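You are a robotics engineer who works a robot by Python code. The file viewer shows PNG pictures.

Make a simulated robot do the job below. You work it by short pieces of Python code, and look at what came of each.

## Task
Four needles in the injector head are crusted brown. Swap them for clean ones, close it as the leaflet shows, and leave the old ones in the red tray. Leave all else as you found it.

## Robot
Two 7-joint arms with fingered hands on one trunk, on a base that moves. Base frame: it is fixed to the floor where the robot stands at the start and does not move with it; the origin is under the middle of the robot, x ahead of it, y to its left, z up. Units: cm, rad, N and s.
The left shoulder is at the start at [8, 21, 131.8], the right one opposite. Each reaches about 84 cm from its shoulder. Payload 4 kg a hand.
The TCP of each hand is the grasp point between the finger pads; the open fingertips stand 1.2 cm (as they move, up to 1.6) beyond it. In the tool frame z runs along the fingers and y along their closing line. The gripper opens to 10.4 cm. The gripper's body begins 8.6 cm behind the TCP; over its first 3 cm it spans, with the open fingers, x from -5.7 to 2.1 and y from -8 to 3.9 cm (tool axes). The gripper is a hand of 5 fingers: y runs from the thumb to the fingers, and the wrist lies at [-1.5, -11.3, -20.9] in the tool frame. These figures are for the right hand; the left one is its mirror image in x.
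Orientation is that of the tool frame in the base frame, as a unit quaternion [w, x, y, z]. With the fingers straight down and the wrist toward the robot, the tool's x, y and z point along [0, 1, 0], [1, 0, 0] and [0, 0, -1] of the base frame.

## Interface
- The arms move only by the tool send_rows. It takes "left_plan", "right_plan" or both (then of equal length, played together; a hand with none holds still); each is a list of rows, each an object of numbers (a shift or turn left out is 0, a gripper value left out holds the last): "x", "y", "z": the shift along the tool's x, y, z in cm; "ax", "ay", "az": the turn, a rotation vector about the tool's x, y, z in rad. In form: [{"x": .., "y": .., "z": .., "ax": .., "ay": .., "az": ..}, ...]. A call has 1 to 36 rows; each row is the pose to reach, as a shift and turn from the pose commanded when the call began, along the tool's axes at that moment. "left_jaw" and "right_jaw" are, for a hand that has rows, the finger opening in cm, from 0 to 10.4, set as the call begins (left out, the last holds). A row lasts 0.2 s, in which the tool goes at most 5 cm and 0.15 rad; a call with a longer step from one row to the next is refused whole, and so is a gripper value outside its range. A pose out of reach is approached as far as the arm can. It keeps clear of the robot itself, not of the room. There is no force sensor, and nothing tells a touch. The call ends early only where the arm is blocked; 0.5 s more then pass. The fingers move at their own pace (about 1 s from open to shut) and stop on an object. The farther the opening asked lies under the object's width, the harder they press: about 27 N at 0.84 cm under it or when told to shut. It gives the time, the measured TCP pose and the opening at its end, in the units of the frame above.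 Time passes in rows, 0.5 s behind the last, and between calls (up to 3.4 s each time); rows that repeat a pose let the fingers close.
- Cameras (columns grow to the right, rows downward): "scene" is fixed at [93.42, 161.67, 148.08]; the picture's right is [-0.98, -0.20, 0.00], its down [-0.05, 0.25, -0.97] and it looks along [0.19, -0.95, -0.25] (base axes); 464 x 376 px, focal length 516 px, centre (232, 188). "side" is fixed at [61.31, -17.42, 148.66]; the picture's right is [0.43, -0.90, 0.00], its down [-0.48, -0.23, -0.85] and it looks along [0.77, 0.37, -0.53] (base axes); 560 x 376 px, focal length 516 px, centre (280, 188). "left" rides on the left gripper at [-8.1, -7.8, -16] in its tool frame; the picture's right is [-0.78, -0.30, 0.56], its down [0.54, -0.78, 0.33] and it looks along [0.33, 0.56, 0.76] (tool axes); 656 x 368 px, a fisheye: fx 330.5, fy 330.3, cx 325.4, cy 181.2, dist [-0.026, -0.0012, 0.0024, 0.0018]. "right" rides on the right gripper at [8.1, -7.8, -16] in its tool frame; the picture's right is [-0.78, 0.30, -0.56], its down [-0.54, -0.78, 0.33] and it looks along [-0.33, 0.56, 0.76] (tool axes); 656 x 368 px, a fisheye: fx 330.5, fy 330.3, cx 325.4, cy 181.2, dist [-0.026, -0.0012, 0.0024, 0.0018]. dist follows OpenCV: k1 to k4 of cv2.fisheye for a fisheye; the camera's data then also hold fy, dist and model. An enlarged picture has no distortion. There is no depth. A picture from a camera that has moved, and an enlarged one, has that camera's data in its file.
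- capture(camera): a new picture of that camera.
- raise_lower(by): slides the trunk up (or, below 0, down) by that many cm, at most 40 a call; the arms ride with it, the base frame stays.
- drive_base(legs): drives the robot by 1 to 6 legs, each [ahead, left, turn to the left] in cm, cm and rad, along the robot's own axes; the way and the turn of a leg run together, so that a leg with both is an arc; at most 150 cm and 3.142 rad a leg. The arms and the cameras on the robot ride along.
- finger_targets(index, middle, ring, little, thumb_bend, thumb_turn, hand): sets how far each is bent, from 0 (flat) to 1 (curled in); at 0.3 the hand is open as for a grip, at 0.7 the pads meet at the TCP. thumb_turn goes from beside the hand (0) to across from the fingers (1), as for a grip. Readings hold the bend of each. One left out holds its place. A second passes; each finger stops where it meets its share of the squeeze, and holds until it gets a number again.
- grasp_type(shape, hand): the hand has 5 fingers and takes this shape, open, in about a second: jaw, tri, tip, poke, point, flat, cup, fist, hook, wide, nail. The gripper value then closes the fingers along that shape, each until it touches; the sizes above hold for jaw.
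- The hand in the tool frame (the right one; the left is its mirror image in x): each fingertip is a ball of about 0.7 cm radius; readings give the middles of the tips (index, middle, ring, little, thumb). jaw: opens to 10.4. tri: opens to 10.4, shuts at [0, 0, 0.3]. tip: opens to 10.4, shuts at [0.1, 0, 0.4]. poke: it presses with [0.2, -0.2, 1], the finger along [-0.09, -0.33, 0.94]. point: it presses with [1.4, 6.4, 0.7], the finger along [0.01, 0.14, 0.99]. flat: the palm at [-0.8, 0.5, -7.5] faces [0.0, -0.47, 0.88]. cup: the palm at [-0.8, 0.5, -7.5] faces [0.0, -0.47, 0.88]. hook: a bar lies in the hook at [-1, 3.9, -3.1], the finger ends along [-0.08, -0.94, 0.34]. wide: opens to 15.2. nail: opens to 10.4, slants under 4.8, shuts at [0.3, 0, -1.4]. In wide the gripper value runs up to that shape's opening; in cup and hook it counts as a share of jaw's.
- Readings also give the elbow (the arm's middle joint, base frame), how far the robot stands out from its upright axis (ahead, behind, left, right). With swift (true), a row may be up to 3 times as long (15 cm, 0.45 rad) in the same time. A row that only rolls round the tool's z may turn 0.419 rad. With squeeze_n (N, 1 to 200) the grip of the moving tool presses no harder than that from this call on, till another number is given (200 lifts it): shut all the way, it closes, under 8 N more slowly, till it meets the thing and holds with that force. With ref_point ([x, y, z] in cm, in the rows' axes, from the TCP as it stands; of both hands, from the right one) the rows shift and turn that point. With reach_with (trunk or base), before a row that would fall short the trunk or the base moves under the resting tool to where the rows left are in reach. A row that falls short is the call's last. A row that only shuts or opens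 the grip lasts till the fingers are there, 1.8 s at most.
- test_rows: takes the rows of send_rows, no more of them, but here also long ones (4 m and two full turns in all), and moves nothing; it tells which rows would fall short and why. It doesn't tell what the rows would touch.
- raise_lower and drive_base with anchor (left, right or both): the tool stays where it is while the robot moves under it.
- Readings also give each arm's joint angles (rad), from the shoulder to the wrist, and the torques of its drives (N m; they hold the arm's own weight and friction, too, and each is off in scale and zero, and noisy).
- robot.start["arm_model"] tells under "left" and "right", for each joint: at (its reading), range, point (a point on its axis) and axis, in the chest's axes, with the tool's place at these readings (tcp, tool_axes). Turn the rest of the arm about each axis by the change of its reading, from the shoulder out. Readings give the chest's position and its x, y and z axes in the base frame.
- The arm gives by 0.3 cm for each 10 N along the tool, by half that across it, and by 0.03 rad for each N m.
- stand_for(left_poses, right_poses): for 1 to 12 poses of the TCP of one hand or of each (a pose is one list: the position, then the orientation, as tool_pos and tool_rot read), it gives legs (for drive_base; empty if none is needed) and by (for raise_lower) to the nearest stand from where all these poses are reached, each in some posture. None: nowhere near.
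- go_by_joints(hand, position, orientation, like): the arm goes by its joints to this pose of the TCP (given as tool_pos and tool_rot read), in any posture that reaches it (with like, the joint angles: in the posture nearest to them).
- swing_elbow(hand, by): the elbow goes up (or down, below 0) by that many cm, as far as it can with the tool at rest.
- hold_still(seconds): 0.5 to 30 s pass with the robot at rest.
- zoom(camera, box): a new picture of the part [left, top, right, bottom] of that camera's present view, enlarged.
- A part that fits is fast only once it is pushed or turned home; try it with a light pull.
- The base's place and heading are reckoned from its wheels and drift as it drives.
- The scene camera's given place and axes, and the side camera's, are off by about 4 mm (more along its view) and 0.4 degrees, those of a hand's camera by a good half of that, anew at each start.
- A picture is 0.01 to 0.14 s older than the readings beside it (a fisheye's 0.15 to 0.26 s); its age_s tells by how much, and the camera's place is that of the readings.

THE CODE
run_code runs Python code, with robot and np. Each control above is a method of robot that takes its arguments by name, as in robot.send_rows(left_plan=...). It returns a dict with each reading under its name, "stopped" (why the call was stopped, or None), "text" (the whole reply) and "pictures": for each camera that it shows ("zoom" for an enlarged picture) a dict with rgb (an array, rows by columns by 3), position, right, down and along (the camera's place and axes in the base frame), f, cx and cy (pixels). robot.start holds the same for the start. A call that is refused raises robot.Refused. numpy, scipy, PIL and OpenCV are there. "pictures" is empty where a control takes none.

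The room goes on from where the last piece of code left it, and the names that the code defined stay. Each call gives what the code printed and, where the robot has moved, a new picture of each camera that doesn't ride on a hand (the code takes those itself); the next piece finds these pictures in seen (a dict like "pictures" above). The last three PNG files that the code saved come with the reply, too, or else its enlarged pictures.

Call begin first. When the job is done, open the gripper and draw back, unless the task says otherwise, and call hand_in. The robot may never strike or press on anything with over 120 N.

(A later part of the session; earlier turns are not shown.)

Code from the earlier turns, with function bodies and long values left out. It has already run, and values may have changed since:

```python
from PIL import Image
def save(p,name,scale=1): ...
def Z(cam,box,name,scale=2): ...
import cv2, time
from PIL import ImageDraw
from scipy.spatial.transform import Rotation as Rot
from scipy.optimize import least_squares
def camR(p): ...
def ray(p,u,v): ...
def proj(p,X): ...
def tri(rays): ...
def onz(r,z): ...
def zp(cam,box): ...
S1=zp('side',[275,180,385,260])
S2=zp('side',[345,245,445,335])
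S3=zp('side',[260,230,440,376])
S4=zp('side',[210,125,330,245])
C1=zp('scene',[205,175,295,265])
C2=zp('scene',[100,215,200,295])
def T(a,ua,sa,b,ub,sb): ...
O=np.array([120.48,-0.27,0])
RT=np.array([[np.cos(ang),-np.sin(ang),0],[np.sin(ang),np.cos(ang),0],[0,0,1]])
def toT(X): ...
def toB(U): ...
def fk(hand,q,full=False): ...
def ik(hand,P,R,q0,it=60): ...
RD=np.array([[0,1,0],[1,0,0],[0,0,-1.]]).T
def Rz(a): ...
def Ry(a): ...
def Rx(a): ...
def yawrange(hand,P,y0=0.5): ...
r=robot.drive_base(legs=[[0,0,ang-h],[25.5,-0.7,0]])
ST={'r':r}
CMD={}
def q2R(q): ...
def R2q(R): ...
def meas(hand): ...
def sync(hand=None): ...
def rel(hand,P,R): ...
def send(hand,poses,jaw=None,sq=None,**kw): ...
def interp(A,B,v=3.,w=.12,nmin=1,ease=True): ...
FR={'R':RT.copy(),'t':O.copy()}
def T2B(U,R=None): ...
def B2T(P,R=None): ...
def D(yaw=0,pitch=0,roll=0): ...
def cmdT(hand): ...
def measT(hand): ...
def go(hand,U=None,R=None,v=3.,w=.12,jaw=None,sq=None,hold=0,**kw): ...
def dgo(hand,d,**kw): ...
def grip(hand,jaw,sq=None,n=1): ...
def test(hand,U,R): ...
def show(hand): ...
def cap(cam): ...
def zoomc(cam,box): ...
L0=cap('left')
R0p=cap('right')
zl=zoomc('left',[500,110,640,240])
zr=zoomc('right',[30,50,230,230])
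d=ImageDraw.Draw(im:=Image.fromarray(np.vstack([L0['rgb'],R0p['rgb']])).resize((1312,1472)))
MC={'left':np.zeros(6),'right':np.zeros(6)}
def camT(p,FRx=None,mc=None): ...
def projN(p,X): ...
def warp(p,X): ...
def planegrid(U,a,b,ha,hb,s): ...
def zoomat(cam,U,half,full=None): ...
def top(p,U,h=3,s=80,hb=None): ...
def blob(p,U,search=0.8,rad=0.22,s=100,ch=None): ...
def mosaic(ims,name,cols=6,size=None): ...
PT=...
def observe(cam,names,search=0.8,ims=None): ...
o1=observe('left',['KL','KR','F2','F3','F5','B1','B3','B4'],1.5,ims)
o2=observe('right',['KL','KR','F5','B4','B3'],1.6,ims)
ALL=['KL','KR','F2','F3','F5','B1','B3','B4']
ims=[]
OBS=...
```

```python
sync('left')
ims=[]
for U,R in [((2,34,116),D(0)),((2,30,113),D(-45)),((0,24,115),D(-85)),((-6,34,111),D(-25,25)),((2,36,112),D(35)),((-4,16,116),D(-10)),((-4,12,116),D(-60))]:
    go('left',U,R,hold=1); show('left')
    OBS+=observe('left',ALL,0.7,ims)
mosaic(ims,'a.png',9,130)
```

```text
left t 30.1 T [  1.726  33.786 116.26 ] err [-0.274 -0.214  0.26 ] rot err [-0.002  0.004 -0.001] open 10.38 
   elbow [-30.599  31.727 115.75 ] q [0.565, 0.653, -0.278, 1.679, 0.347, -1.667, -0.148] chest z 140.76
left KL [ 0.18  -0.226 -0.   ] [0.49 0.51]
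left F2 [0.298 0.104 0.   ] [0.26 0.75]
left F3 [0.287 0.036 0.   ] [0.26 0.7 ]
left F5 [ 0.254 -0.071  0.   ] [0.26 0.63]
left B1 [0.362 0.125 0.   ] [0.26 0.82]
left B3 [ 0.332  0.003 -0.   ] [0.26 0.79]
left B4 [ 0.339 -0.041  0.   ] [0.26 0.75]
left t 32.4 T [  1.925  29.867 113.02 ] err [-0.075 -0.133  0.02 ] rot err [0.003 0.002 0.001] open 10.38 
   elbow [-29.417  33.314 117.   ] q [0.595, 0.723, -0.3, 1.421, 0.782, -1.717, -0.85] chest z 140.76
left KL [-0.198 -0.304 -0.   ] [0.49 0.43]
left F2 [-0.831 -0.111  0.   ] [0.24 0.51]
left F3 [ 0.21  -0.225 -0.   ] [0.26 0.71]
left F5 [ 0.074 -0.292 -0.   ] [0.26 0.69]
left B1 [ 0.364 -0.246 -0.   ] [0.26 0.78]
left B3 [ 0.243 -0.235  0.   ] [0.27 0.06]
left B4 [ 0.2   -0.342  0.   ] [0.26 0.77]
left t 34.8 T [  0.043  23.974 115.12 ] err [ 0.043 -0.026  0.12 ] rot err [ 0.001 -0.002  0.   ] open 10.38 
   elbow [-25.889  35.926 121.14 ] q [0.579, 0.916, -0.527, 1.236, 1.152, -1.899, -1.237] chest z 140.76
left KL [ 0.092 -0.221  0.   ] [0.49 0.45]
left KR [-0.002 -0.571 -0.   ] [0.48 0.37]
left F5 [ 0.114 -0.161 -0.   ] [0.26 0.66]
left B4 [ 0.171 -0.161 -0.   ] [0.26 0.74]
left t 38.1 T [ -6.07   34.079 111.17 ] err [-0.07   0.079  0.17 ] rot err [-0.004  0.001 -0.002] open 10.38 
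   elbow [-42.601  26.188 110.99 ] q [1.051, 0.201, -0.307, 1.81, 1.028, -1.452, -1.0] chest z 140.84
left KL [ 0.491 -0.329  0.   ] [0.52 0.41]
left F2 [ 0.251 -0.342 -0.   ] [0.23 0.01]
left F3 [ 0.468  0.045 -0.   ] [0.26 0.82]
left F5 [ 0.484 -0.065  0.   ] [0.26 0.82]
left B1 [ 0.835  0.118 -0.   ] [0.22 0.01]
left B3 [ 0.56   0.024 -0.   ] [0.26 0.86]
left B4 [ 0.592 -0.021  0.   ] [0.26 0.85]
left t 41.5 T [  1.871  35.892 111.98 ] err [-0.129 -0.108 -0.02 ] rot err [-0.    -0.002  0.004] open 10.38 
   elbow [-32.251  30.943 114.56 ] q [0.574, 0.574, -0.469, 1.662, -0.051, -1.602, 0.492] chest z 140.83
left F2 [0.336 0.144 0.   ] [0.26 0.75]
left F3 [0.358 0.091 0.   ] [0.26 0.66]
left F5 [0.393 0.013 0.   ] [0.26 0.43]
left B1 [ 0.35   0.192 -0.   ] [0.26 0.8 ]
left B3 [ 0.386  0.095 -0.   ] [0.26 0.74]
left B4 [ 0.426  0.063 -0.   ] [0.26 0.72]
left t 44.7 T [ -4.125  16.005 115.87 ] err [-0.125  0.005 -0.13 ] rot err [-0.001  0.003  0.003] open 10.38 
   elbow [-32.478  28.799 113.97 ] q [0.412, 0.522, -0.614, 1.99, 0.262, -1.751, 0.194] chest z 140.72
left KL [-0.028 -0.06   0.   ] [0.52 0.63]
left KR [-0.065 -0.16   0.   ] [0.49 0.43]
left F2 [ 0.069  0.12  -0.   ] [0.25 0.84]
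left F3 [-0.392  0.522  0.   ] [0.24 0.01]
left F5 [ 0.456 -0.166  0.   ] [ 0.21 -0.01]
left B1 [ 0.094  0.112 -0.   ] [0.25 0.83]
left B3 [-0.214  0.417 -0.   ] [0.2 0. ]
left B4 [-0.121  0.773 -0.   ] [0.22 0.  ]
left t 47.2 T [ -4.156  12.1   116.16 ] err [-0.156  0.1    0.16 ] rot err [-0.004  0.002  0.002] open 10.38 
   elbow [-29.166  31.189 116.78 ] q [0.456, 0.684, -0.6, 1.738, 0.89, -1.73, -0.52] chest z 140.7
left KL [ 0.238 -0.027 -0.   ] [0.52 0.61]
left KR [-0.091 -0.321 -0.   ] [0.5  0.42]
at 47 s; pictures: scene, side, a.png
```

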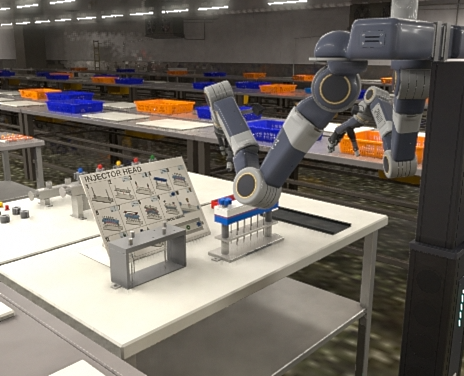

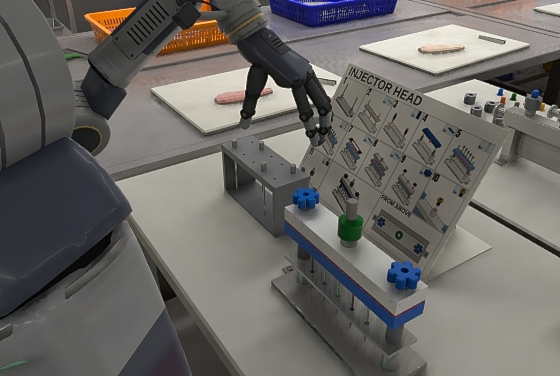

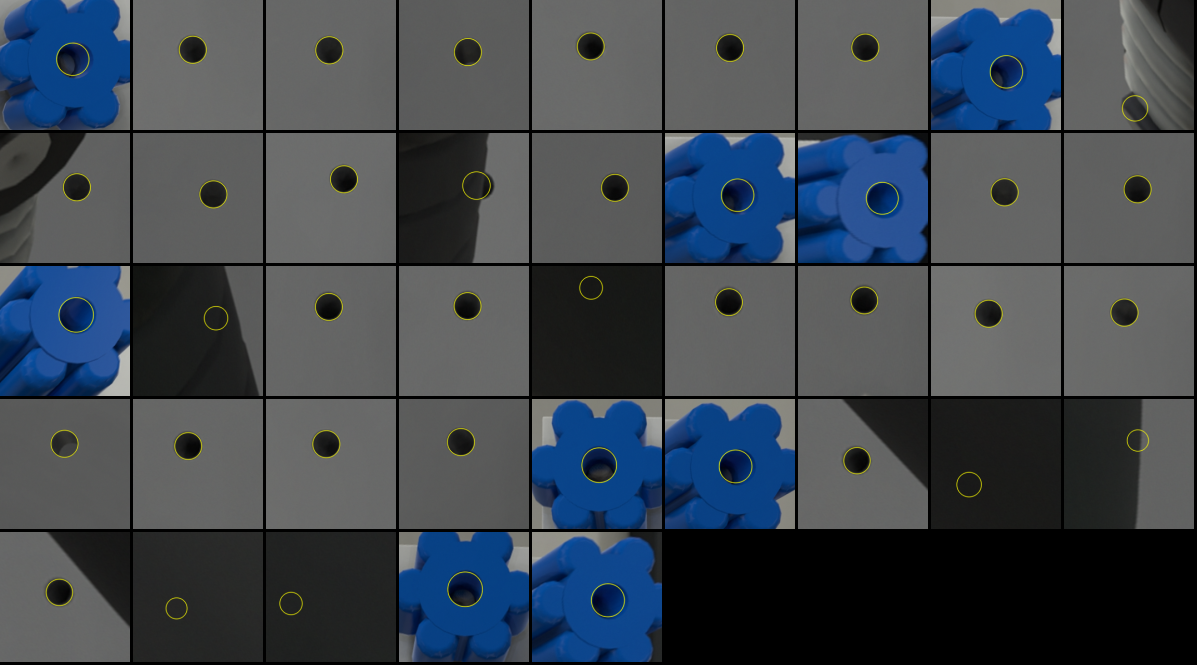

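```python
good=[o for o in OBS if (o[0][0]=='K' and o[3][1]>.3) or (o[0][0]!='K' and o[3][1]>.6)]
ims=[]
fix=observe('side',ALL,0.3,ims)+observe('scene',['KL','F2','F3','F5','B1','B3','B4'],0.3,ims)
mosaic(ims,'a.png',8,140)
fix=[o for o in fix if o[3][1]>.25]
fix.append(('KR',{k:v for k,v in C1.items() if k!='rgb'},np.array([746,110])/2.4,(0.5,1)))
keys=[]
def keyof(p):
    k=(p['cam'],)+tuple(np.round(p['position'],2))
    if k not in keys: keys.append(k)
    return keys.index(k)
gi=[keyof(o[1]) for o in good]; nk=len(keys)
PT0={k:v.copy() for k,v in PT.items()}; FR0={'R':RT.copy(),'t':O.copy()}
def unpack(x):
    F={'R':RT@Rot.from_rotvec(x[3:6]).as_matrix(),'t':O+RT@x[:3]}
    mc=dict(left=x[6:12],right=x[12:18],side=x[18:24],scene=x[24:30])
    pts={n:PT0[n]+x[30+3*i:33+3*i] for i,n in enumerate(ALL)}
    return F,mc,pts,x[54:].reshape(-1,6)
def res(x,verbose=False):
    F,mc,pts,pn=unpack(x); out=[]
    for o,k in zip(good+fix,gi+[None]*len(fix)):
        c=camT(o[1],F,mc[o[1]['cam']]+(pn[k] if k is not None else 0)); d=np.linalg.norm(pts[o[0]]-c['position'])
        og,dr=ray(c,*o[2]); e=np.cross(pts[o[0]]-og,dr)
        out+=list(e/(0.03 if o[0][0]=='K' else 0.015))
        if verbose and np.linalg.norm(e)>.035: print(o[0],o[1]['cam'],k,e)
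    for h_ in('left','right'): out+=list(mc[h_][:3]/.2)+list(mc[h_][3:]/.004)
    for h_ in('side','scene'): out+=list(mc[h_][:3]/.6)+list(mc[h_][3:]/.008)
    out+=list((pn[:,:3]/.07).ravel())+list((pn[:,3:]/.002).ravel())
    out+=[pts['KL'][0]*300,pts['KR'][0]*300,(pts['KL'][1]+pts['KR'][1])*300,(pts['KL'][2]-pts['KR'][2])*300,(pts['KL'][2]-103.95)*300]
    zs=np.array([pts[n][2] for n in ALL[2:]]); out+=list((zs-zs.mean())*100)
    out+=list(x[3:5]/.003)
    return np.array(out)
s=least_squares(res,np.zeros(54+6*nk)); F,mc,pts,pn=unpack(s.x); res(s.x,True)
print(s.cost,len(s.fun),s.x[:6]); print(mc); print(pts); print(pn[:,:3].std(0),pn[:,3:].std(0))
cov=np.linalg.inv(s.jac.T@s.jac); print(np.sqrt(np.diag(cov))[:30])
```

```text
side KL [ 0.031 -0.023  0.   ] [0.53 0.47]
side KR [ 0.021 -0.014 -0.   ] [0.53 0.5 ]
side F2 [0.015 0.016 0.   ] [0.26 0.76]
side F3 [ 0.038  0.027 -0.   ] [0.26 0.77]
side F5 [0.015 0.015 0.   ] [0.26 0.76]
side B1 [ 0.002 -0.018  0.   ] [0.26 0.77]
side B3 [0.025 0.015 0.   ] [0.26 0.8 ]
side B4 [ 0.038  0.003 -0.   ] [0.26 0.79]
scene KL [-0.168  0.16   0.   ] [0.51 0.57]
scene F2 [-0.098  0.069 -0.   ] [0.25 0.79]
scene F3 [-0.084  0.05   0.   ] [0.25 0.77]
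scene F5 [-0.101  0.056  0.   ] [0.25 0.78]
scene B1 [-0.078  0.034 -0.   ] [0.25 0.8 ]
scene B3 [-0.064  0.012  0.   ] [0.25 0.81]
scene B4 [-0.049  0.035  0.   ] [0.25 0.78]
KL left 0 [-0.     0.039 -0.008]
KL left 13 [ 0.016 -0.049  0.015]
KR left 13 [-0.006  0.032 -0.033]
52.44979366718176 376 [-0.372 -0.49   0.13   0.001 -0.001 -0.007]
{'left': array([-0.073,  0.116,  0.164,  0.   ,  0.002,  0.001]), 'right': array([-0.134, -0.064, -0.214,  0.002,  0.002, -0.001]), 'side': array([ 0.097,  0.131,  0.14 ,  0.001, -0.002, -0.002]), 'scene': array([-0.101,  0.053,  0.669,  0.001,  0.001, -0.   ])}
{'KL': array([ -0.  ,  11.03, 103.95]), 'KR': array([ -0.  , -11.03, 103.95]), 'F2': array([ 4.8  , 40.061, 96.779]), 'F3': array([ 4.803, 36.057, 96.777]), 'F5': array([ 4.8  , 28.04 , 96.778]), 'B1': array([ 9.214, 44.07 , 96.78 ]), 'B3': array([ 9.216, 36.059, 96.779]), 'B4': array([ 9.218, 32.048, 96.778])}
[0.052 0.044 0.054] [0.002 0.002 0.003]
[0.23  0.173 0.113 0.002 0.002 0.002 0.085 0.076 0.093 0.002 0.002 0.002 0.081 0.077 0.099 0.002 0.001 0.002 0.188 0.164 0.219 0.002 0.002 0.002 0.333 0.345
 0.32  0.002 0.002 0.002]
at 47 s; pictures: a.png
```

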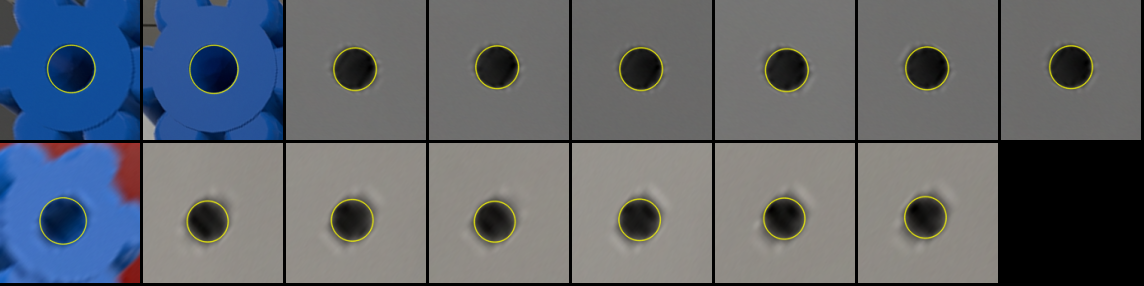

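```python
FR.update(F); MC.update(mc); PT.update(pts)
def shape(hand,s):
    r=robot.grasp_type(shape=s,hand=hand); ST['r']=r; return r
go('left',(-3,20,113),D(-20))
ims=[]
for sname,ops in[('tri',[6,4,0]),('tip',[4,2,1]),('nail',[4,2,1])]:
    shape('left',sname)
    for op in ops:
        r=grip('left',op); print(sname,op,r['left_opening'],r['left_fingertips'],r['left_bend'])
        if op==ops[1]:
            ims.append(zoomat('side',cmdT('left')[0]+[0,0,3],8)['rgb']); ims.append(zoomat('left',cmdT('left')[0]+[0,0,1],6)['rgb'])
mosaic(ims,'a.png',2,560)
show('left')
```

```text
tri 6 5.94 [[-0.83, 3.7, 0.41], [0.85, 3.66, 0.45], [2.43, -0.72, -5.49], [3.73, -0.8, -6.15], [0.02, -3.81, 0.29]] [0.47, 0.47, 0.95, 0.96, 0.47, 1.0]
tri 4 3.96 [[-0.8, 2.61, 0.41], [0.88, 2.68, 0.4], [2.52, -0.64, -5.59], [3.59, -0.78, -6.17], [-0.02, -2.63, 0.32]] [0.54, 0.55, 0.95, 0.96, 0.55, 1.0]
tri 0 0.0 [[-0.92, 0.22, 0.4], [0.95, 0.3, 0.16], [2.46, -0.72, -5.54], [3.59, -0.78, -6.17], [0.02, -0.65, 0.17]] [0.71, 0.71, 0.95, 0.96, 0.71, 1.0]
tip 4 3.98 [[0.0, 2.67, 0.46], [0.92, -0.39, -4.69], [2.53, -0.74, -5.49], [3.62, -0.85, -6.18], [-0.03, -2.64, 0.3]] [0.55, 0.93, 0.95, 0.96, 0.56, 1.0]
tip 2 2.01 [[-0.02, 1.62, 0.36], [0.92, -0.39, -4.69], [2.53, -0.74, -5.49], [3.62, -0.85, -6.18], [-0.03, -1.73, 0.27]] [0.63, 0.93, 0.95, 0.96, 0.63, 1.0]
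tip 1 1.21 [[-0.25, 0.43, 0.03], [0.93, -0.35, -4.99], [2.48, -0.74, -5.8], [3.58, -0.74, -6.43], [-0.18, -0.59, 0.01]] [0.71, 0.95, 0.97, 0.98, 0.65, 1.0]
nail 4 4.14 [[-0.1, 2.82, -1.46], [0.95, -0.43, -4.68], [2.48, -0.69, -5.48], [3.69, -0.75, -6.17], [-0.14, -2.81, -1.46]] [0.64, 0.93, 0.95, 0.96, 0.42, 1.0]
nail 2 2.08 [[-0.3, 1.69, -1.33], [0.95, -0.43, -4.68], [2.48, -0.69, -5.48], [3.58, -0.84, -6.18], [-0.12, -1.79, -1.45]] [0.72, 0.93, 0.95, 0.96, 0.5, 1.0]
nail 1 0.95 [[-0.3, 1.18, -1.27], [0.95, -0.43, -4.68], [2.48, -0.69, -5.48], [3.72, -0.83, -6.21], [-0.19, -1.35, -1.46]] [0.74, 0.93, 0.95, 0.96, 0.5, 1.0]
left t 65.0 T [ -2.991  20.051 113.002] err [0.009 0.051 0.002] rot err [-0.003  0.002 -0.002] open 0.95 
   elbow [-34.834  29.288 113.33 ] q [0.565, 0.475, -0.571, 1.892, 0.449, -1.635, -0.15] chest z 140.7
at 65 s; pictures: scene, side, a.png
```

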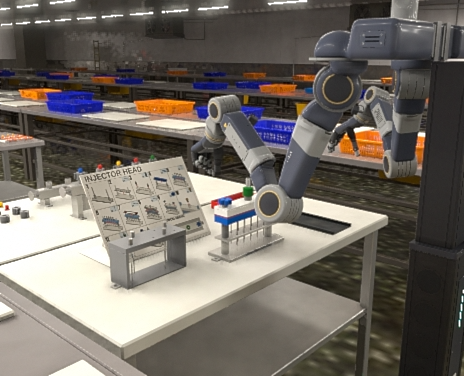

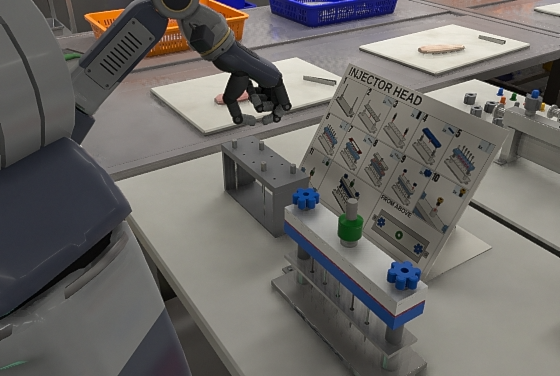

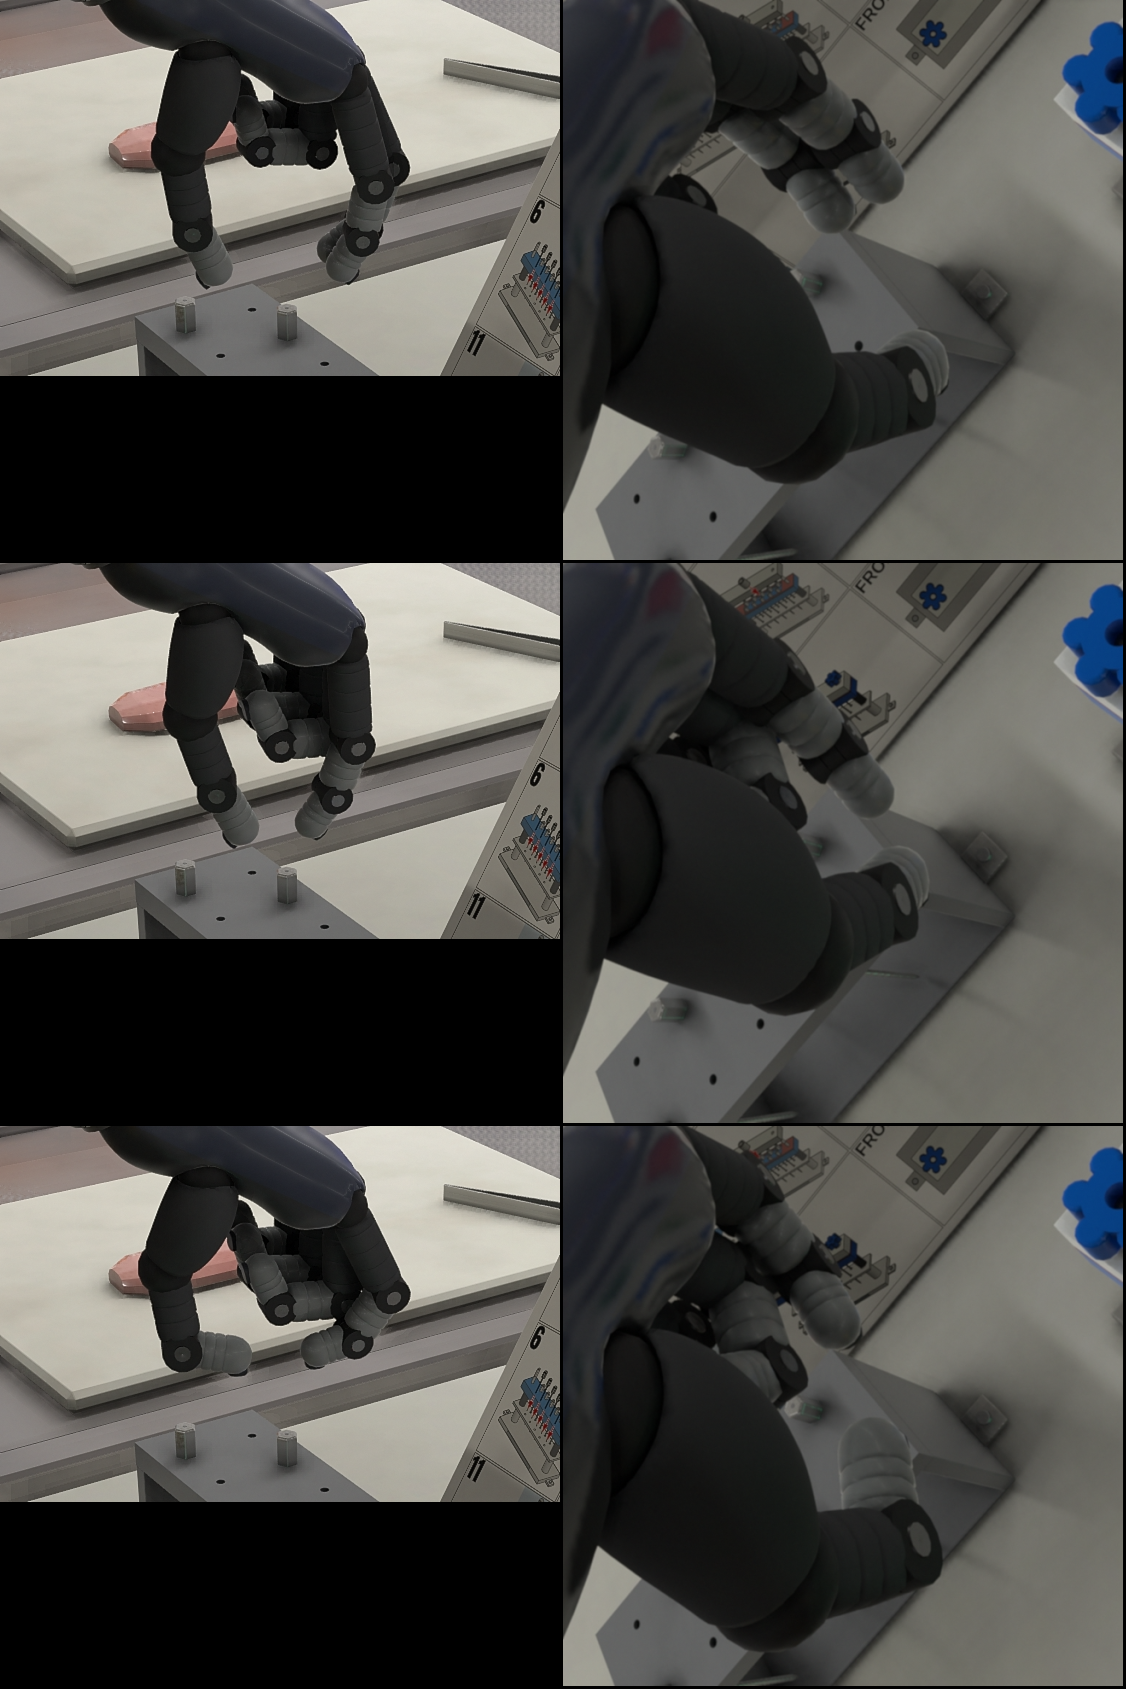

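```python
shape('left','tri'); grip('left',6.5)
go('left',(0,11.03,110),D(-60)); 
go('left',(0,11.03,103.5),v=1.5); show('left')
def view(cam,U,h=4,s=70,hb=None,full=None):
    # upright view of the plane through U that faces the camera
    U=np.array(U,float); p=zoomat(cam,U,max(h,hb or h)*1.35,full)
    if p is None: return np.zeros((int(2*(hb or h)*s),int(2*h*s),3),np.uint8)
    d=U-camT(p)['position']; d/=np.linalg.norm(d); a=np.cross(d,[0,0,1]); a/=np.linalg.norm(a); b=np.cross(d,a)
    return warp(p,planegrid(U,a,b,h,hb or h,s))
def looks(U,cams=('side','left','scene'),h=4,s=60,name='a.png',hb=None):
    mosaic([view(c,U,h,s,hb) for c in cams],name,len(cams))
looks((0,11,103.5),h=5,s=50)
```

```text
left t 71.3 T [ -0.123  10.947 103.419] err [-0.123 -0.083 -0.081] rot err [-0.     0.004 -0.001] open 6.54 
   elbow [-31.948  28.979 114.458] q [0.436, 0.553, -0.674, 1.424, 0.805, -1.395, -0.778] chest z 140.74
at 71 s; pictures: scene, side, a.png
```

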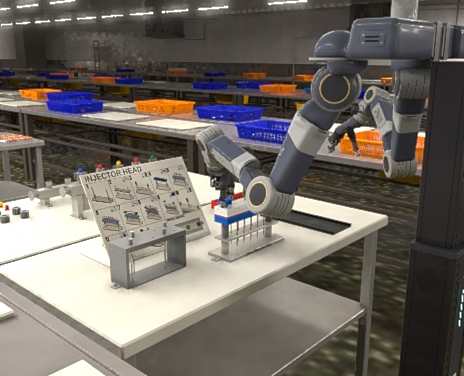

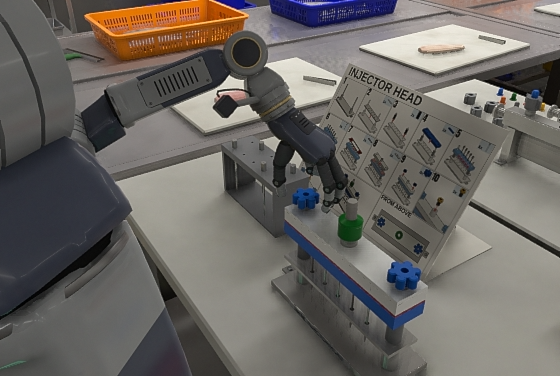

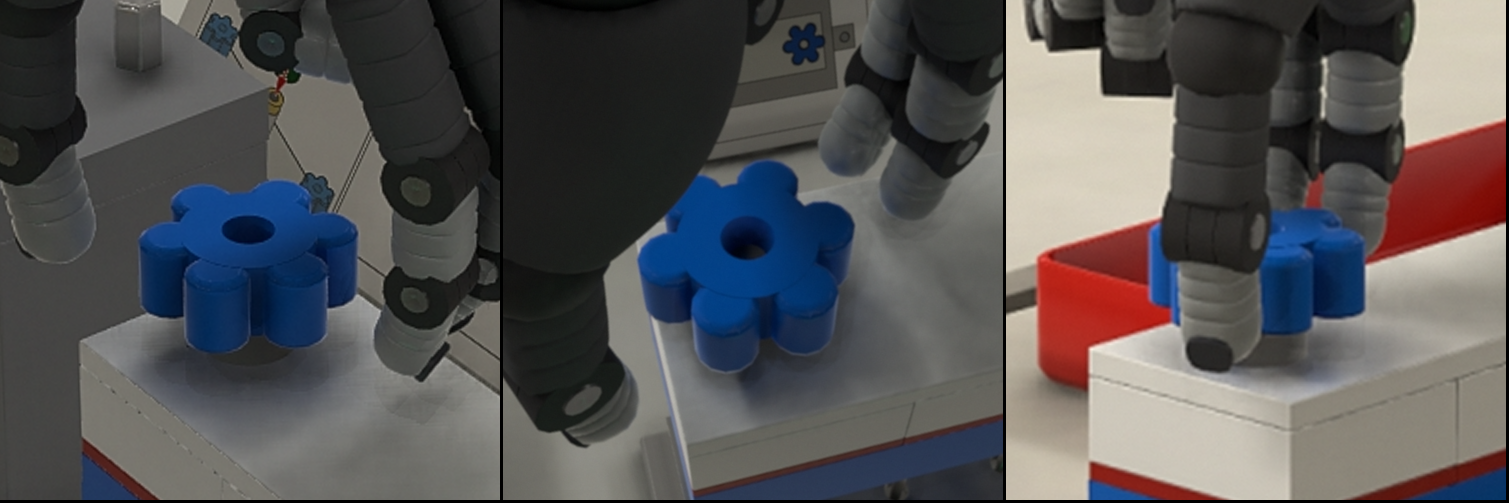

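```python
r=grip('left',0); show('left'); print(r['left_fingertips'],r['left_joint torques'])
a=[view(c,(0,11,103.5),4,55) for c in('side','left','scene')]
r=go('left',None,D(-30),w=.1); show('left'); print(r['left_fingertips'],r['left_joint torques'])
a+=[view(c,(0,11,103.5),4,55) for c in('side','left','scene')]
mosaic(a,'a.png',3)
```

```text
left t 73.4 T [ -0.063  10.867 103.529] err [-0.063 -0.163  0.029] rot err [-0.001  0.001 -0.005] open 2.92 
   elbow [-31.94   29.311 114.137] q [0.435, 0.555, -0.672, 1.422, 0.806, -1.393, -0.78] chest z 140.85
[[-0.94, 2.35, 0.46], [0.96, 2.36, 0.48], [2.44, -0.76, -6.11], [3.6, -0.75, -6.6], [0.18, -2.18, 0.28]] [0.42, 9.5, 2.97, 6.08, 0.23, 0.14, 0.07]
left t 75.3 T [  0.012  10.936 103.649] err [ 0.012 -0.094  0.149] rot err [-0.002 -0.001 -0.004] open 2.79 
   elbow [-35.697  26.92  112.533] q [0.386, 0.4, -0.656, 1.613, 0.394, -1.286, -0.218] chest z 140.77
[[-1.08, 2.25, 0.44], [1.0, 2.24, 0.46], [2.45, -0.38, -6.58], [3.68, -0.62, -7.0], [-0.27, -2.07, 0.12]] [0.67, 6.89, 2.29, 6.86, -0.15, -0.17, 0.01]
at 75 s; pictures: scene, side, a.png
```

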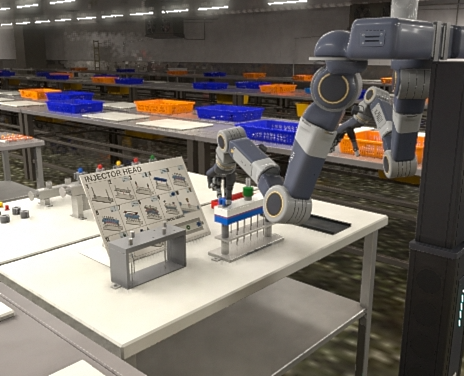

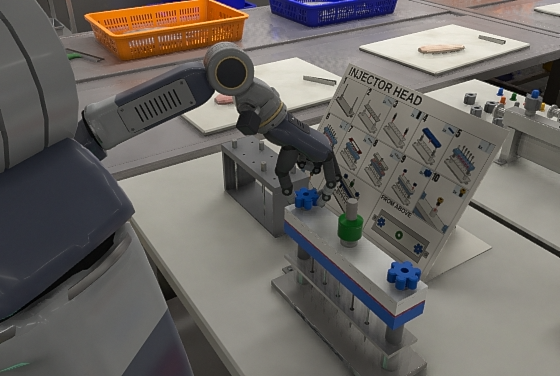

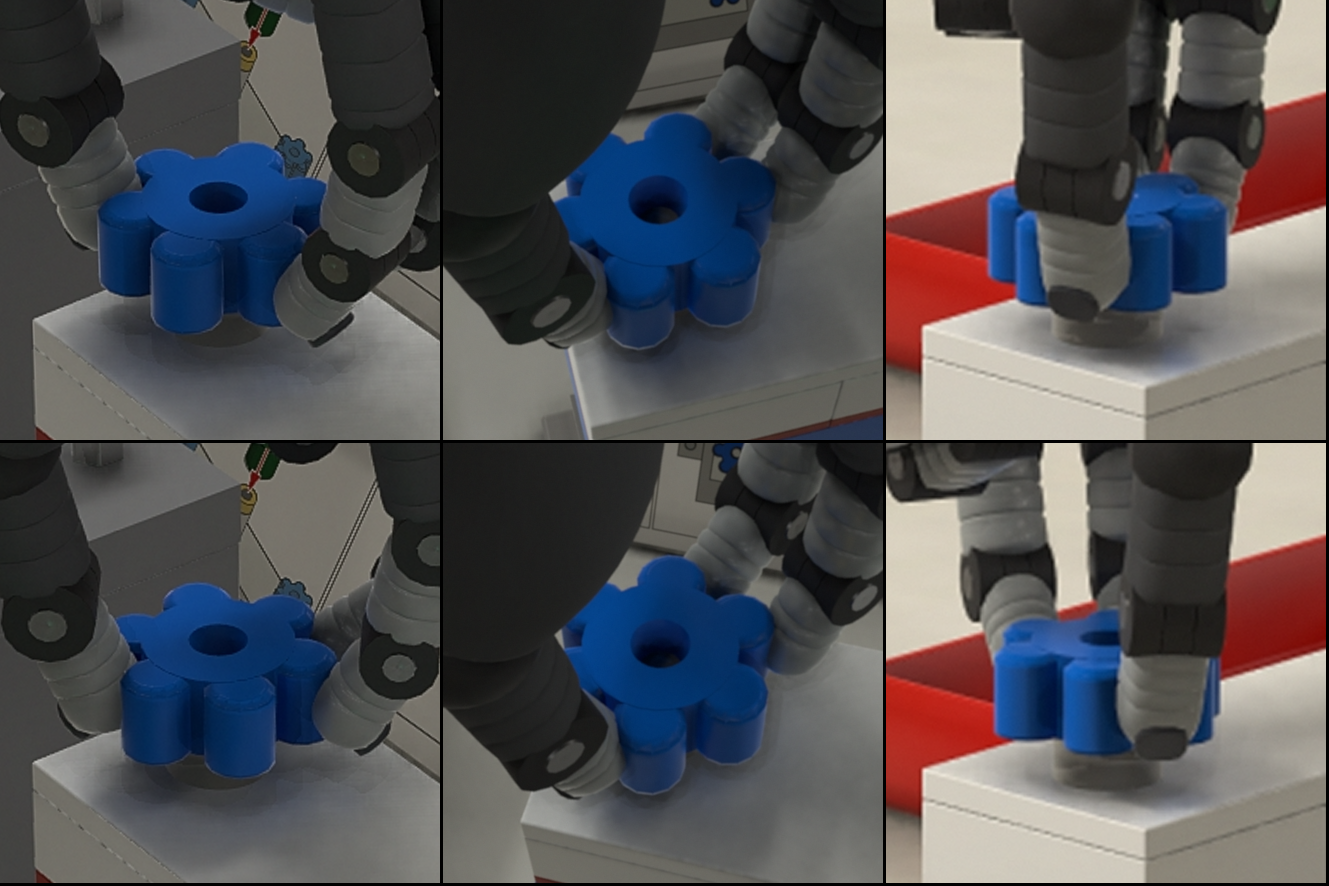

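```python
def turn(hand,y0,y1,dz=0,step=.2):
    U0,_=cmdT(hand); n=int(np.ceil(abs(np.radians(y1-y0))/step))+2; ps=[]
    w=np.ones(n); w[0]=w[-1]=.45; s=np.cumsum(w)/w.sum()
    for k in s: ps.append(T2B(U0+[0,0,dz*k],D(y0+(y1-y0)*k)))
    return send(hand,ps)
def knob(cam,U,ims=None,search=1.0):
    U=np.array(U,float); p=zoomat(cam,U,3.2); c,q,im=blob(p,U,search,.5,60,2)
    o=camT(p)['position']; d=c-o
    t=((U[:2]-o[:2])@d[:2])/(d[:2]@d[:2]); X=o+t*d
    im,G=top(p,X,2.6,50); f=im.astype(float); bl=f[...,2]-f[...,0]
    rr=np.linalg.norm((G-X)[...,:2],axis=2); th=np.arctan2(G[...,1]-X[1],G[...,0]-X[0])
    ring=(rr>.7)&(rr<1.1); ref=np.median(f[ring],axis=0)
    m=np.exp(-np.linalg.norm(f-ref,axis=2)**2/(2*12**2))*((rr>1.5)&(rr<2.0))
    ph=np.degrees(np.angle((m*np.exp(6j*th)).sum()))/6   # direction of a lobe
    for k in range(6):
        a=np.radians(ph+60*k); cv2.circle(im,(int((2.6-1.55*np.sin(a))*50),int((2.6-1.55*np.cos(a))*50)),3,(255,255,0),-1)
    if ims is not None: ims.append(im)
    return X,(ph-30+30)%60-30 if False else ((ph-30)+30)%60-30   # valley direction, -30..30
r=turn('left',-30,60,0.05); show('left'); print(r['left_fingertips'])
grip('left',6.0)
r=turn('left',60,-120,step=.3); show('left')
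ims=[]; print(knob('side',PT['KL'],ims),knob('side',PT['KR'],ims),knob('left',PT['KL'],ims))
ims+=[view('scene',(0,11,103),2.6,50)]
mosaic(ims,'a.png')
```

```text
left t 77.6 T [  0.386  11.035 103.758] err [0.386 0.005 0.208] rot err [-0.001 -0.011 -0.005] open 2.59 
   elbow [-28.977  20.727 114.714] q [-0.159, 0.593, -0.539, 1.328, -0.377, -1.868, 1.536] chest z 140.83
[[-0.74, 2.32, 0.4], [0.69, 2.12, 0.29], [2.45, -0.38, -6.58], [3.68, -0.62, -7.0], [-0.21, -2.11, 0.19]]
left t 82.2 T [ -0.057  11.069 103.539] err [-0.057  0.039 -0.011] rot err [-0.001  0.001  0.002] open 5.95 
   elbow [-22.047  28.753 121.959] q [0.241, 0.944, -0.745, 0.819, 1.216, -1.752, -1.763] chest z 140.78
(array([ -0.627,  11.485, 103.578]), np.float64(-15.236187392916536)) (array([  0.001, -11.031, 103.961]), np.float64(0.0977265682603985)) (array([  0.085,  11.056, 103.86 ]), np.float64(11.799530056541954))
at 82 s; pictures: scene, side, a.png
```

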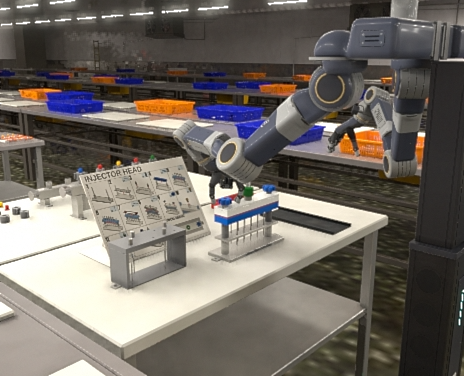

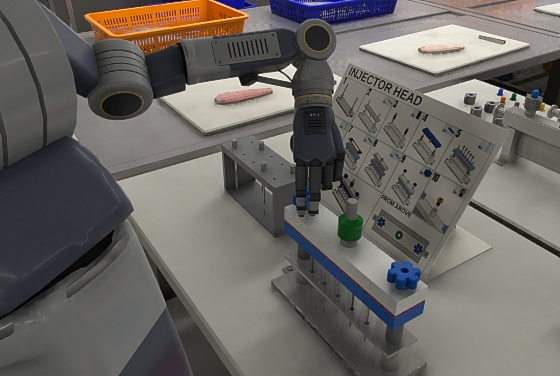

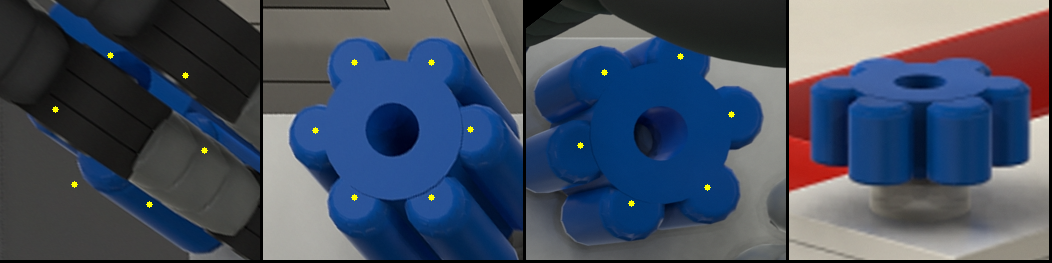

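```python
# mean mount from the pictures, so that a hand picture can also be placed by the commanded pose
MOUNT={}
for h_ in('left','right'):
    ps=[o[1] for o in OBS if o[1]['cam']==h_]
    Rs=Rot.from_matrix([p['tool'][1].T@camR(p).T for p in ps]).mean().as_matrix()
    ts=np.mean([p['tool'][1].T@(p['position']-p['tool'][0]) for p in ps],0); MOUNT[h_]=(ts,Rs)
print(MOUNT)
USECMD=[False]
def _fin(p,cam):
    p['cam']=cam
    if cam in('left','right'):
        p['tool']=meas(cam); p['cmd']=(CMD[cam][0].copy(),CMD[cam][1].copy()); p['raw']={k:p[k] for k in('position','right','down','along')}
        if USECMD[0]: p=bycmd(p)
    return p
def bycmd(p):
    q=dict(p); P,R=p['cmd']; t,Rm=MOUNT[p['cam']]; Rc=R@Rm
    q.update(position=P+R@t,right=Rc[:,0],down=Rc[:,1],along=Rc[:,2]); return q
def cap(cam): return _fin(robot.capture(camera=cam)['pictures'][cam],cam)
def zoomc(cam,box): return _fin(robot.zoom(camera=cam,box=[float(b) for b in box])['pictures']['zoom'],cam)
def kcheck(hand,K):
    p=zoomat(hand,K,3); c,_,_=blob(p,K,.6,.5,60,2); c2,_,_=blob(bycmd(p),K,.6,.5,60,2); return c-K,c2-K
K=PT['KL'].copy(); ims=[]
turn('left',-120,-60,step=.3)
X,ph=knob('side',K,ims); print('side',X,ph); K[2]=X[2]; print(kcheck('left',K))
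turn('left',-60,-120+ph,step=.3); print(kcheck('left',K))
go('left',(0,11.03,K[2]-.45))
r=grip('left',0); show('left'); print(r['left_fingertips'])
r=turn('left',-120+ph,60,0.1); show('left'); print(r['left_fingertips'])
grip('left',6.0); show('left'); K1=K+[0,0,.1]; print(kcheck('left',K1))
turn('left',60,0,step=.3); print(kcheck('left',K1))
turn('left',0,-60,step=.3); print(kcheck('left',K1))
X,ph=knob('side',K,ims); print('side',X,ph); K[2]=X[2]
ims+=[view('scene',(0,11,103),2.6,50)]
mosaic(ims,'a.png')
```

```text
{'left': (array([ -8.115,  -7.918, -16.003]), array([[-0.775,  0.535,  0.335],
       [-0.296, -0.776,  0.557],
       [ 0.558,  0.333,  0.76 ]])), 'right': (array([  8.075,  -7.92 , -15.844]), array([[-0.776, -0.534, -0.334],
       [ 0.296, -0.777,  0.556],
       [-0.556,  0.333,  0.761]]))}
side [ -0.018  11.044 103.99 ] 14.183462112154047
(array([-0.012, -0.031, -0.   ]), array([ 0.068,  0.087, -0.   ]))
(array([-0.01 ,  0.033, -0.   ]), array([0.139, 0.316, 0.   ]))
left t 87.3 T [ -0.045  10.877 103.669] err [-0.045 -0.153  0.129] rot err [ 0.001 -0.001  0.001] open 2.97 
   elbow [-24.266  29.599 119.91 ] q [0.311, 0.853, -0.716, 0.979, 1.169, -1.665, -1.527] chest z 140.76
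[[-0.9, 2.2, 0.43], [0.95, 2.2, 0.39], [2.48, -0.67, -6.07], [3.53, -0.74, -6.63], [0.01, -2.35, 0.31]]
left t 91.3 T [  0.141  11.167 103.758] err [0.141 0.137 0.119] rot err [-0.001 -0.009  0.006] open 2.87 
   elbow [-29.088  20.448 114.874] q [-0.148, 0.6, -0.557, 1.326, -0.363, -1.88, 1.548] chest z 140.83
[[-0.97, 2.28, 0.39], [0.85, 2.3, 0.4], [2.52, -0.39, -6.54], [3.68, -0.46, -6.99], [-0.17, -2.16, 0.22]]
left t 92.8 T [ -0.178  10.902 103.749] err [-0.178 -0.128  0.109] rot err [-0.003  0.001 -0.001] open 6.0 
   elbow [-28.828  20.56  114.814] q [-0.152, 0.602, -0.555, 1.323, -0.358, -1.885, 1.545] chest z 140.75
(array([-0.01 , -0.145, -0.   ]), array([ 0.285, -0.165, -0.   ]))
(array([ 0.091, -0.072,  0.   ]), array([-0.027, -0.158,  0.   ]))
(array([ 0.005,  0.009, -0.   ]), array([ 0.021,  0.1  , -0.   ]))
side [ -0.011  11.039 104.074] 6.238986779160257
at 96 s; pictures: scene, side, a.png
```

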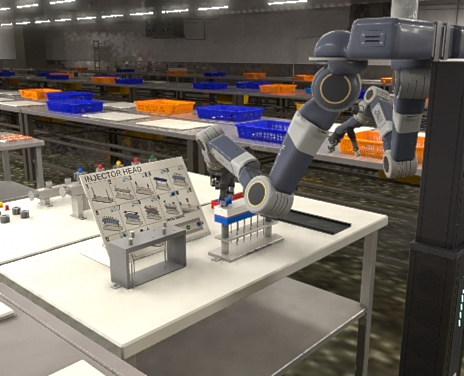

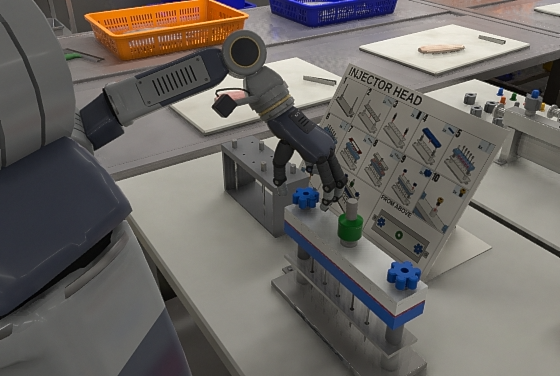

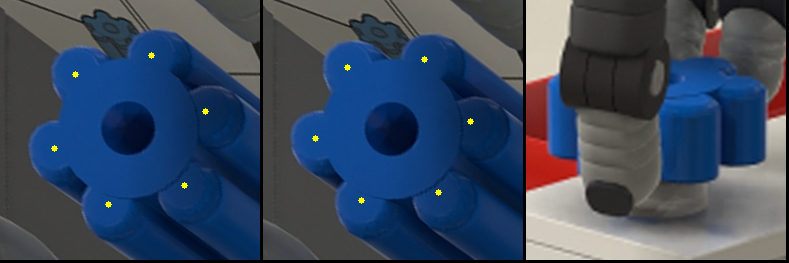

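```python
seenk=set()
for o in OBS:
    p=o[1]; k=tuple(np.round(p['position'],2))
    if k in seenk: continue
    seenk.add(k); print(p['cam'],p['tool'][1].T@(p['position']-p['tool'][0]),Rot.from_matrix(MOUNT[p['cam']][1].T@p['tool'][1].T@camR(p).T).as_rotvec())
ims=[]; tot=306
def stroke(K,ph,ya=-120,yb=60,back=-60,ims=None,pitch=.15,sq=None):
    y=np.degrees(Rot.from_matrix(cmdT('left')[1]@RD.T).as_rotvec()[2])
    U0=cmdT('left')[0]
    turn('left',y,ya+ph,K[2]-.45-U0[2],step=.3)
    grip('left',0,sq=sq)
    r=turn('left',ya+ph,yb,pitch*(yb-ya-ph)/360); U,R=measT('left'); e=U-cmdT('left')[0]; re=Rot.from_matrix(R@cmdT('left')[1].T).as_rotvec(); op=r['left_opening']
    grip('left',6.0)
    turn('left',yb,back,step=.3)
    X,ph=knob('side',K,ims); print('knob',X,round(ph,1),'err',e,re,op,'t',ST['r']['time_s'])
    return X,ph
for i in range(4):
    X,ph=stroke(K,ph,ims=ims); K[2]=X[2]
ims+=[view('scene',(0,11,103),2.6,50)]
mosaic(ims,'a.png')
```

```text
left [ -8.047  -8.003 -15.98 ] [ 0.001  0.002 -0.003]
right [  8.017  -7.963 -15.82 ] [ 0.    -0.001 -0.001]
right [  8.006  -7.889 -15.935] [-0.002  0.001 -0.002]
right [  8.146  -7.995 -15.832] [ 0.001 -0.001  0.002]
right [  8.098  -7.897 -15.79 ] [0.001 0.    0.001]
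right [  8.09   -7.929 -15.858] [-0.  0. -0.]
right [  8.078  -7.727 -15.859] [ 0.     0.001 -0.   ]
left [ -8.102  -7.798 -15.981] [-0.003 -0.     0.001]
left [ -8.237  -7.996 -16.052] [ 0.003 -0.001 -0.   ]
left [ -8.213  -7.801 -15.923] [ 0.001 -0.002 -0.001]
left [ -8.143  -7.985 -15.982] [ 0.001 -0.     0.002]
left [ -7.933  -7.77  -16.039] [-0.001 -0.001 -0.   ]
left [ -8.139  -8.01  -16.011] [-0.001  0.001 -0.   ]
left [ -8.141  -7.849 -16.094] [-0.     0.     0.002]
knob [ -0.012  11.039 104.148] 6.5 err [0.193 0.052 0.122] [ 0.001 -0.007  0.   ] 2.81 t 107.8
knob [ -0.019  11.044 104.221] 9.6 err [0.292 0.006 0.248] [-0.005 -0.007  0.005] 2.78 t 118.9
knob [ -0.02   11.045 104.294] 5.8 err [0.318 0.175 0.126] [-0.003 -0.011  0.005] 2.77 t 129.7
knob [ -0.013  11.04  104.373] 6.9 err [ 0.155 -0.077 -0.018] [-0.005 -0.009  0.004] 2.77 t 140.8
at 141 s; pictures: scene, side, a.png
```

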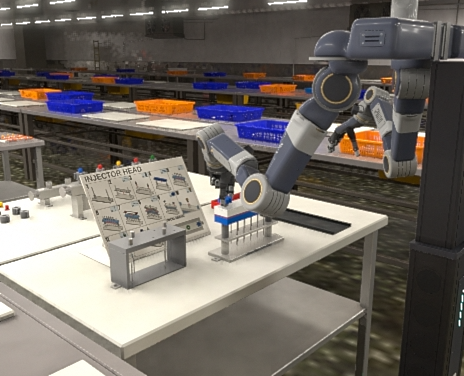

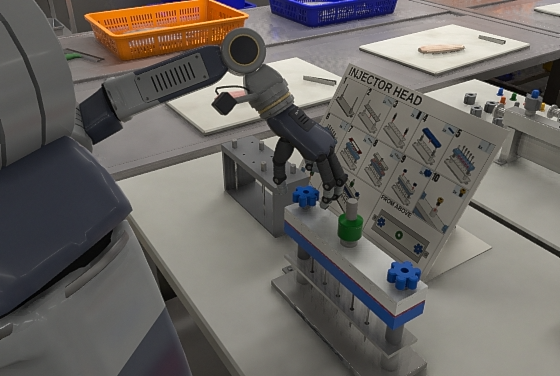

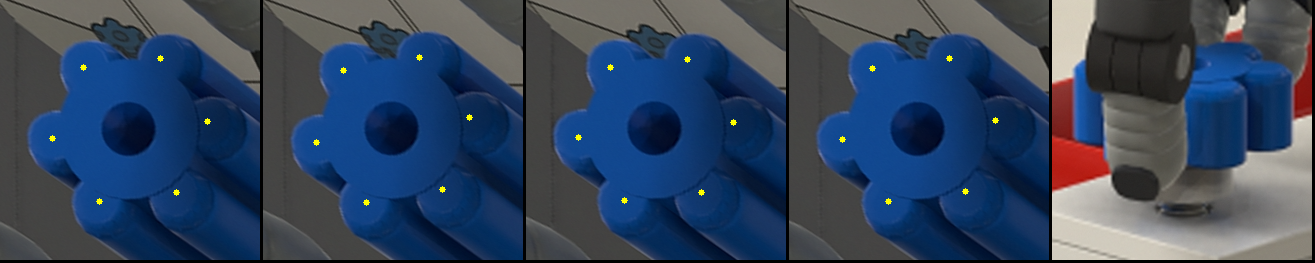

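```python
ims=[]
for i in range(8):
    z0=K[2]; X,ph=stroke(K,ph,ims=ims); K[2]=X[2]
    if abs(K[2]-z0-.075)>.03: break
ims+=[view('scene',(0,11,103),2.6,50)]
mosaic(ims,'a.png',5)
```

```text
knob [ -0.021  11.045 104.442] 8.2 err [0.153 0.004 0.053] [-0.005 -0.005  0.006] 2.85 t 152.4
knob [ -0.021  11.045 104.509] 7.7 err [0.135 0.051 0.045] [-0.009 -0.011  0.002] 3.0 t 163.3
knob [ -0.014  11.04  104.527] 22.0 err [ 0.262 -0.117  0.328] [-0.005 -0.007 -0.003] 2.54 t 175.2
at 175 s; pictures: scene, side, a.png
```

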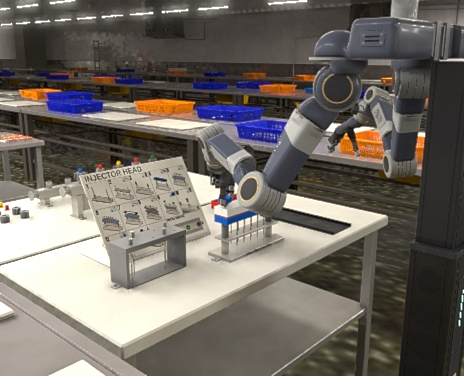

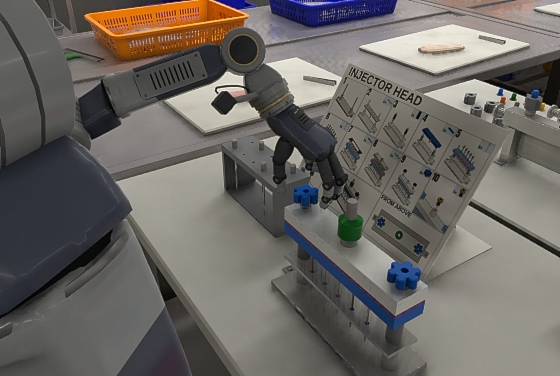

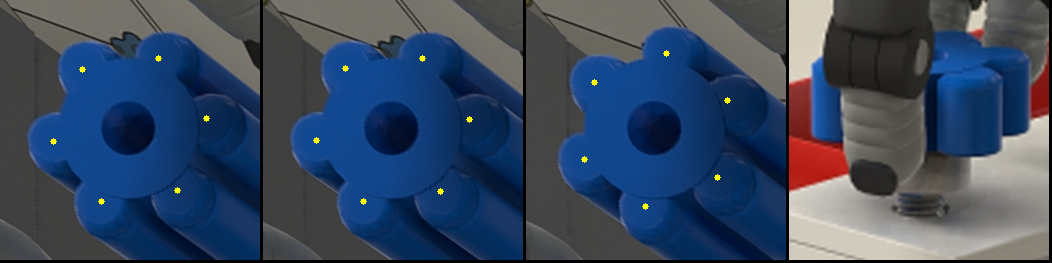

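```python
def TT(a,ua,sa,b,ub,sb): return tri([ray(camT(a),ua[0]/sa,ua[1]/sa),ray(camT(b),ub[0]/sb,ub[1]/sb)])
print('lid FL',TT(S1,(134,256),2,C1,(331,350),2.4),'lid FR',TT(S2,(580,479),2,C1,(844,188),2.4))
print('blk FR bot',TT(S2,(542,712),2,C1,(843,327),2.4),'gasket top',TT(S2,(563,593),2,C1,(843,257),2.4),'blk top',TT(S2,(561,611),2,C1,(843,266),2.4))
print('base FL top',TT(S3,(155,260),2,C1,(360,850),2.4),'bot',TT(S3,(155,288),2,C1,(360,877),2.4))
print('rack bot',TT(S4,(594,707),2,C2,(803,481),2),TT(S4,(277,409),2,C2,(261,697),2))
for n,a,b in [('n1',(366,214),(426,598)),('n2',(430,275),(496,572)),('n3',(498,340),(563,546)),('n4',(570,408),(629,521)),('n5',(647,481),(692,497))]:
    print(n,TT(S3,a,2,C1,b,2.4))
go('left',(0,11.03,K[2]-.45),D(-60+ph))
r=grip('left',0,sq=12); show('left'); print(r['left_fingertips'])
a=[view(c,(0,11,103.5),4,55) for c in('side','left','scene')]
dgo('left',(0,0,.4),v=.3); show('left'); print(knob('side',K+[0,0,.3]))
a+=[view(c,(0,11,103.5),4,55) for c in('side','left','scene')]
mosaic(a,'a.png',3)
```

```text
lid FL (array([ -2.839,  12.954, 101.385]), [0.0, 0.0]) lid FR (array([ -2.758, -12.98 , 101.325]), [0.017, 0.017])
blk FR bot (array([ -2.816, -13.037,  96.353]), [0.016, 0.016]) gasket top (array([ -2.749, -13.   ,  98.88 ]), [0.042, 0.042]) blk top (array([ -2.754, -13.028,  98.539]), [0.024, 0.024])
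base FL top (array([-4.936, 13.926, 85.829]), [0.007, 0.007]) bot (array([-4.952, 13.805, 84.794]), [0.139, 0.139])
rack bot (array([ 3.068, 25.087, 84.887]), [0.024, 0.024]) (array([ 3.105, 46.903, 84.832]), [0.024, 0.024])
n1 (array([-1.302,  6.827, 91.352]), [0.009, 0.009])
n2 (array([-1.312,  3.406, 91.344]), [0.006, 0.006])
n3 (array([-1.302, -0.013, 91.34 ]), [0.02, 0.02])
n4 (array([-1.312, -3.429, 91.352]), [0.021, 0.021])
n5 (array([-1.289, -6.838, 91.335]), [0.037, 0.037])
left t 178.8 T [ -0.103  11.03  104.139] err [-0.103 -0.     0.061] rot err [-0.001  0.001 -0.001] open 3.41 
   elbow [-33.94   30.069 113.658] q [0.55, 0.499, -0.867, 1.587, 0.579, -1.278, -0.291] chest z 140.82
[[-0.82, 2.57, 0.35], [0.89, 2.61, 0.37], [2.57, -0.69, -6.08], [3.6, -0.77, -6.72], [0.03, -2.18, 0.28]]
left t 180.3 T [ -0.134  11.081 104.389] err [-0.134  0.051 -0.089] rot err [-0.001  0.001 -0.001] open 3.31 
   elbow [-33.949  29.911 113.648] q [0.55, 0.503, -0.864, 1.592, 0.583, -1.288, -0.288] chest z 140.82
(array([ -0.076,  11.087, 104.812]), np.float64(26.64440275908843))
at 180 s; pictures: scene, side, a.png
```

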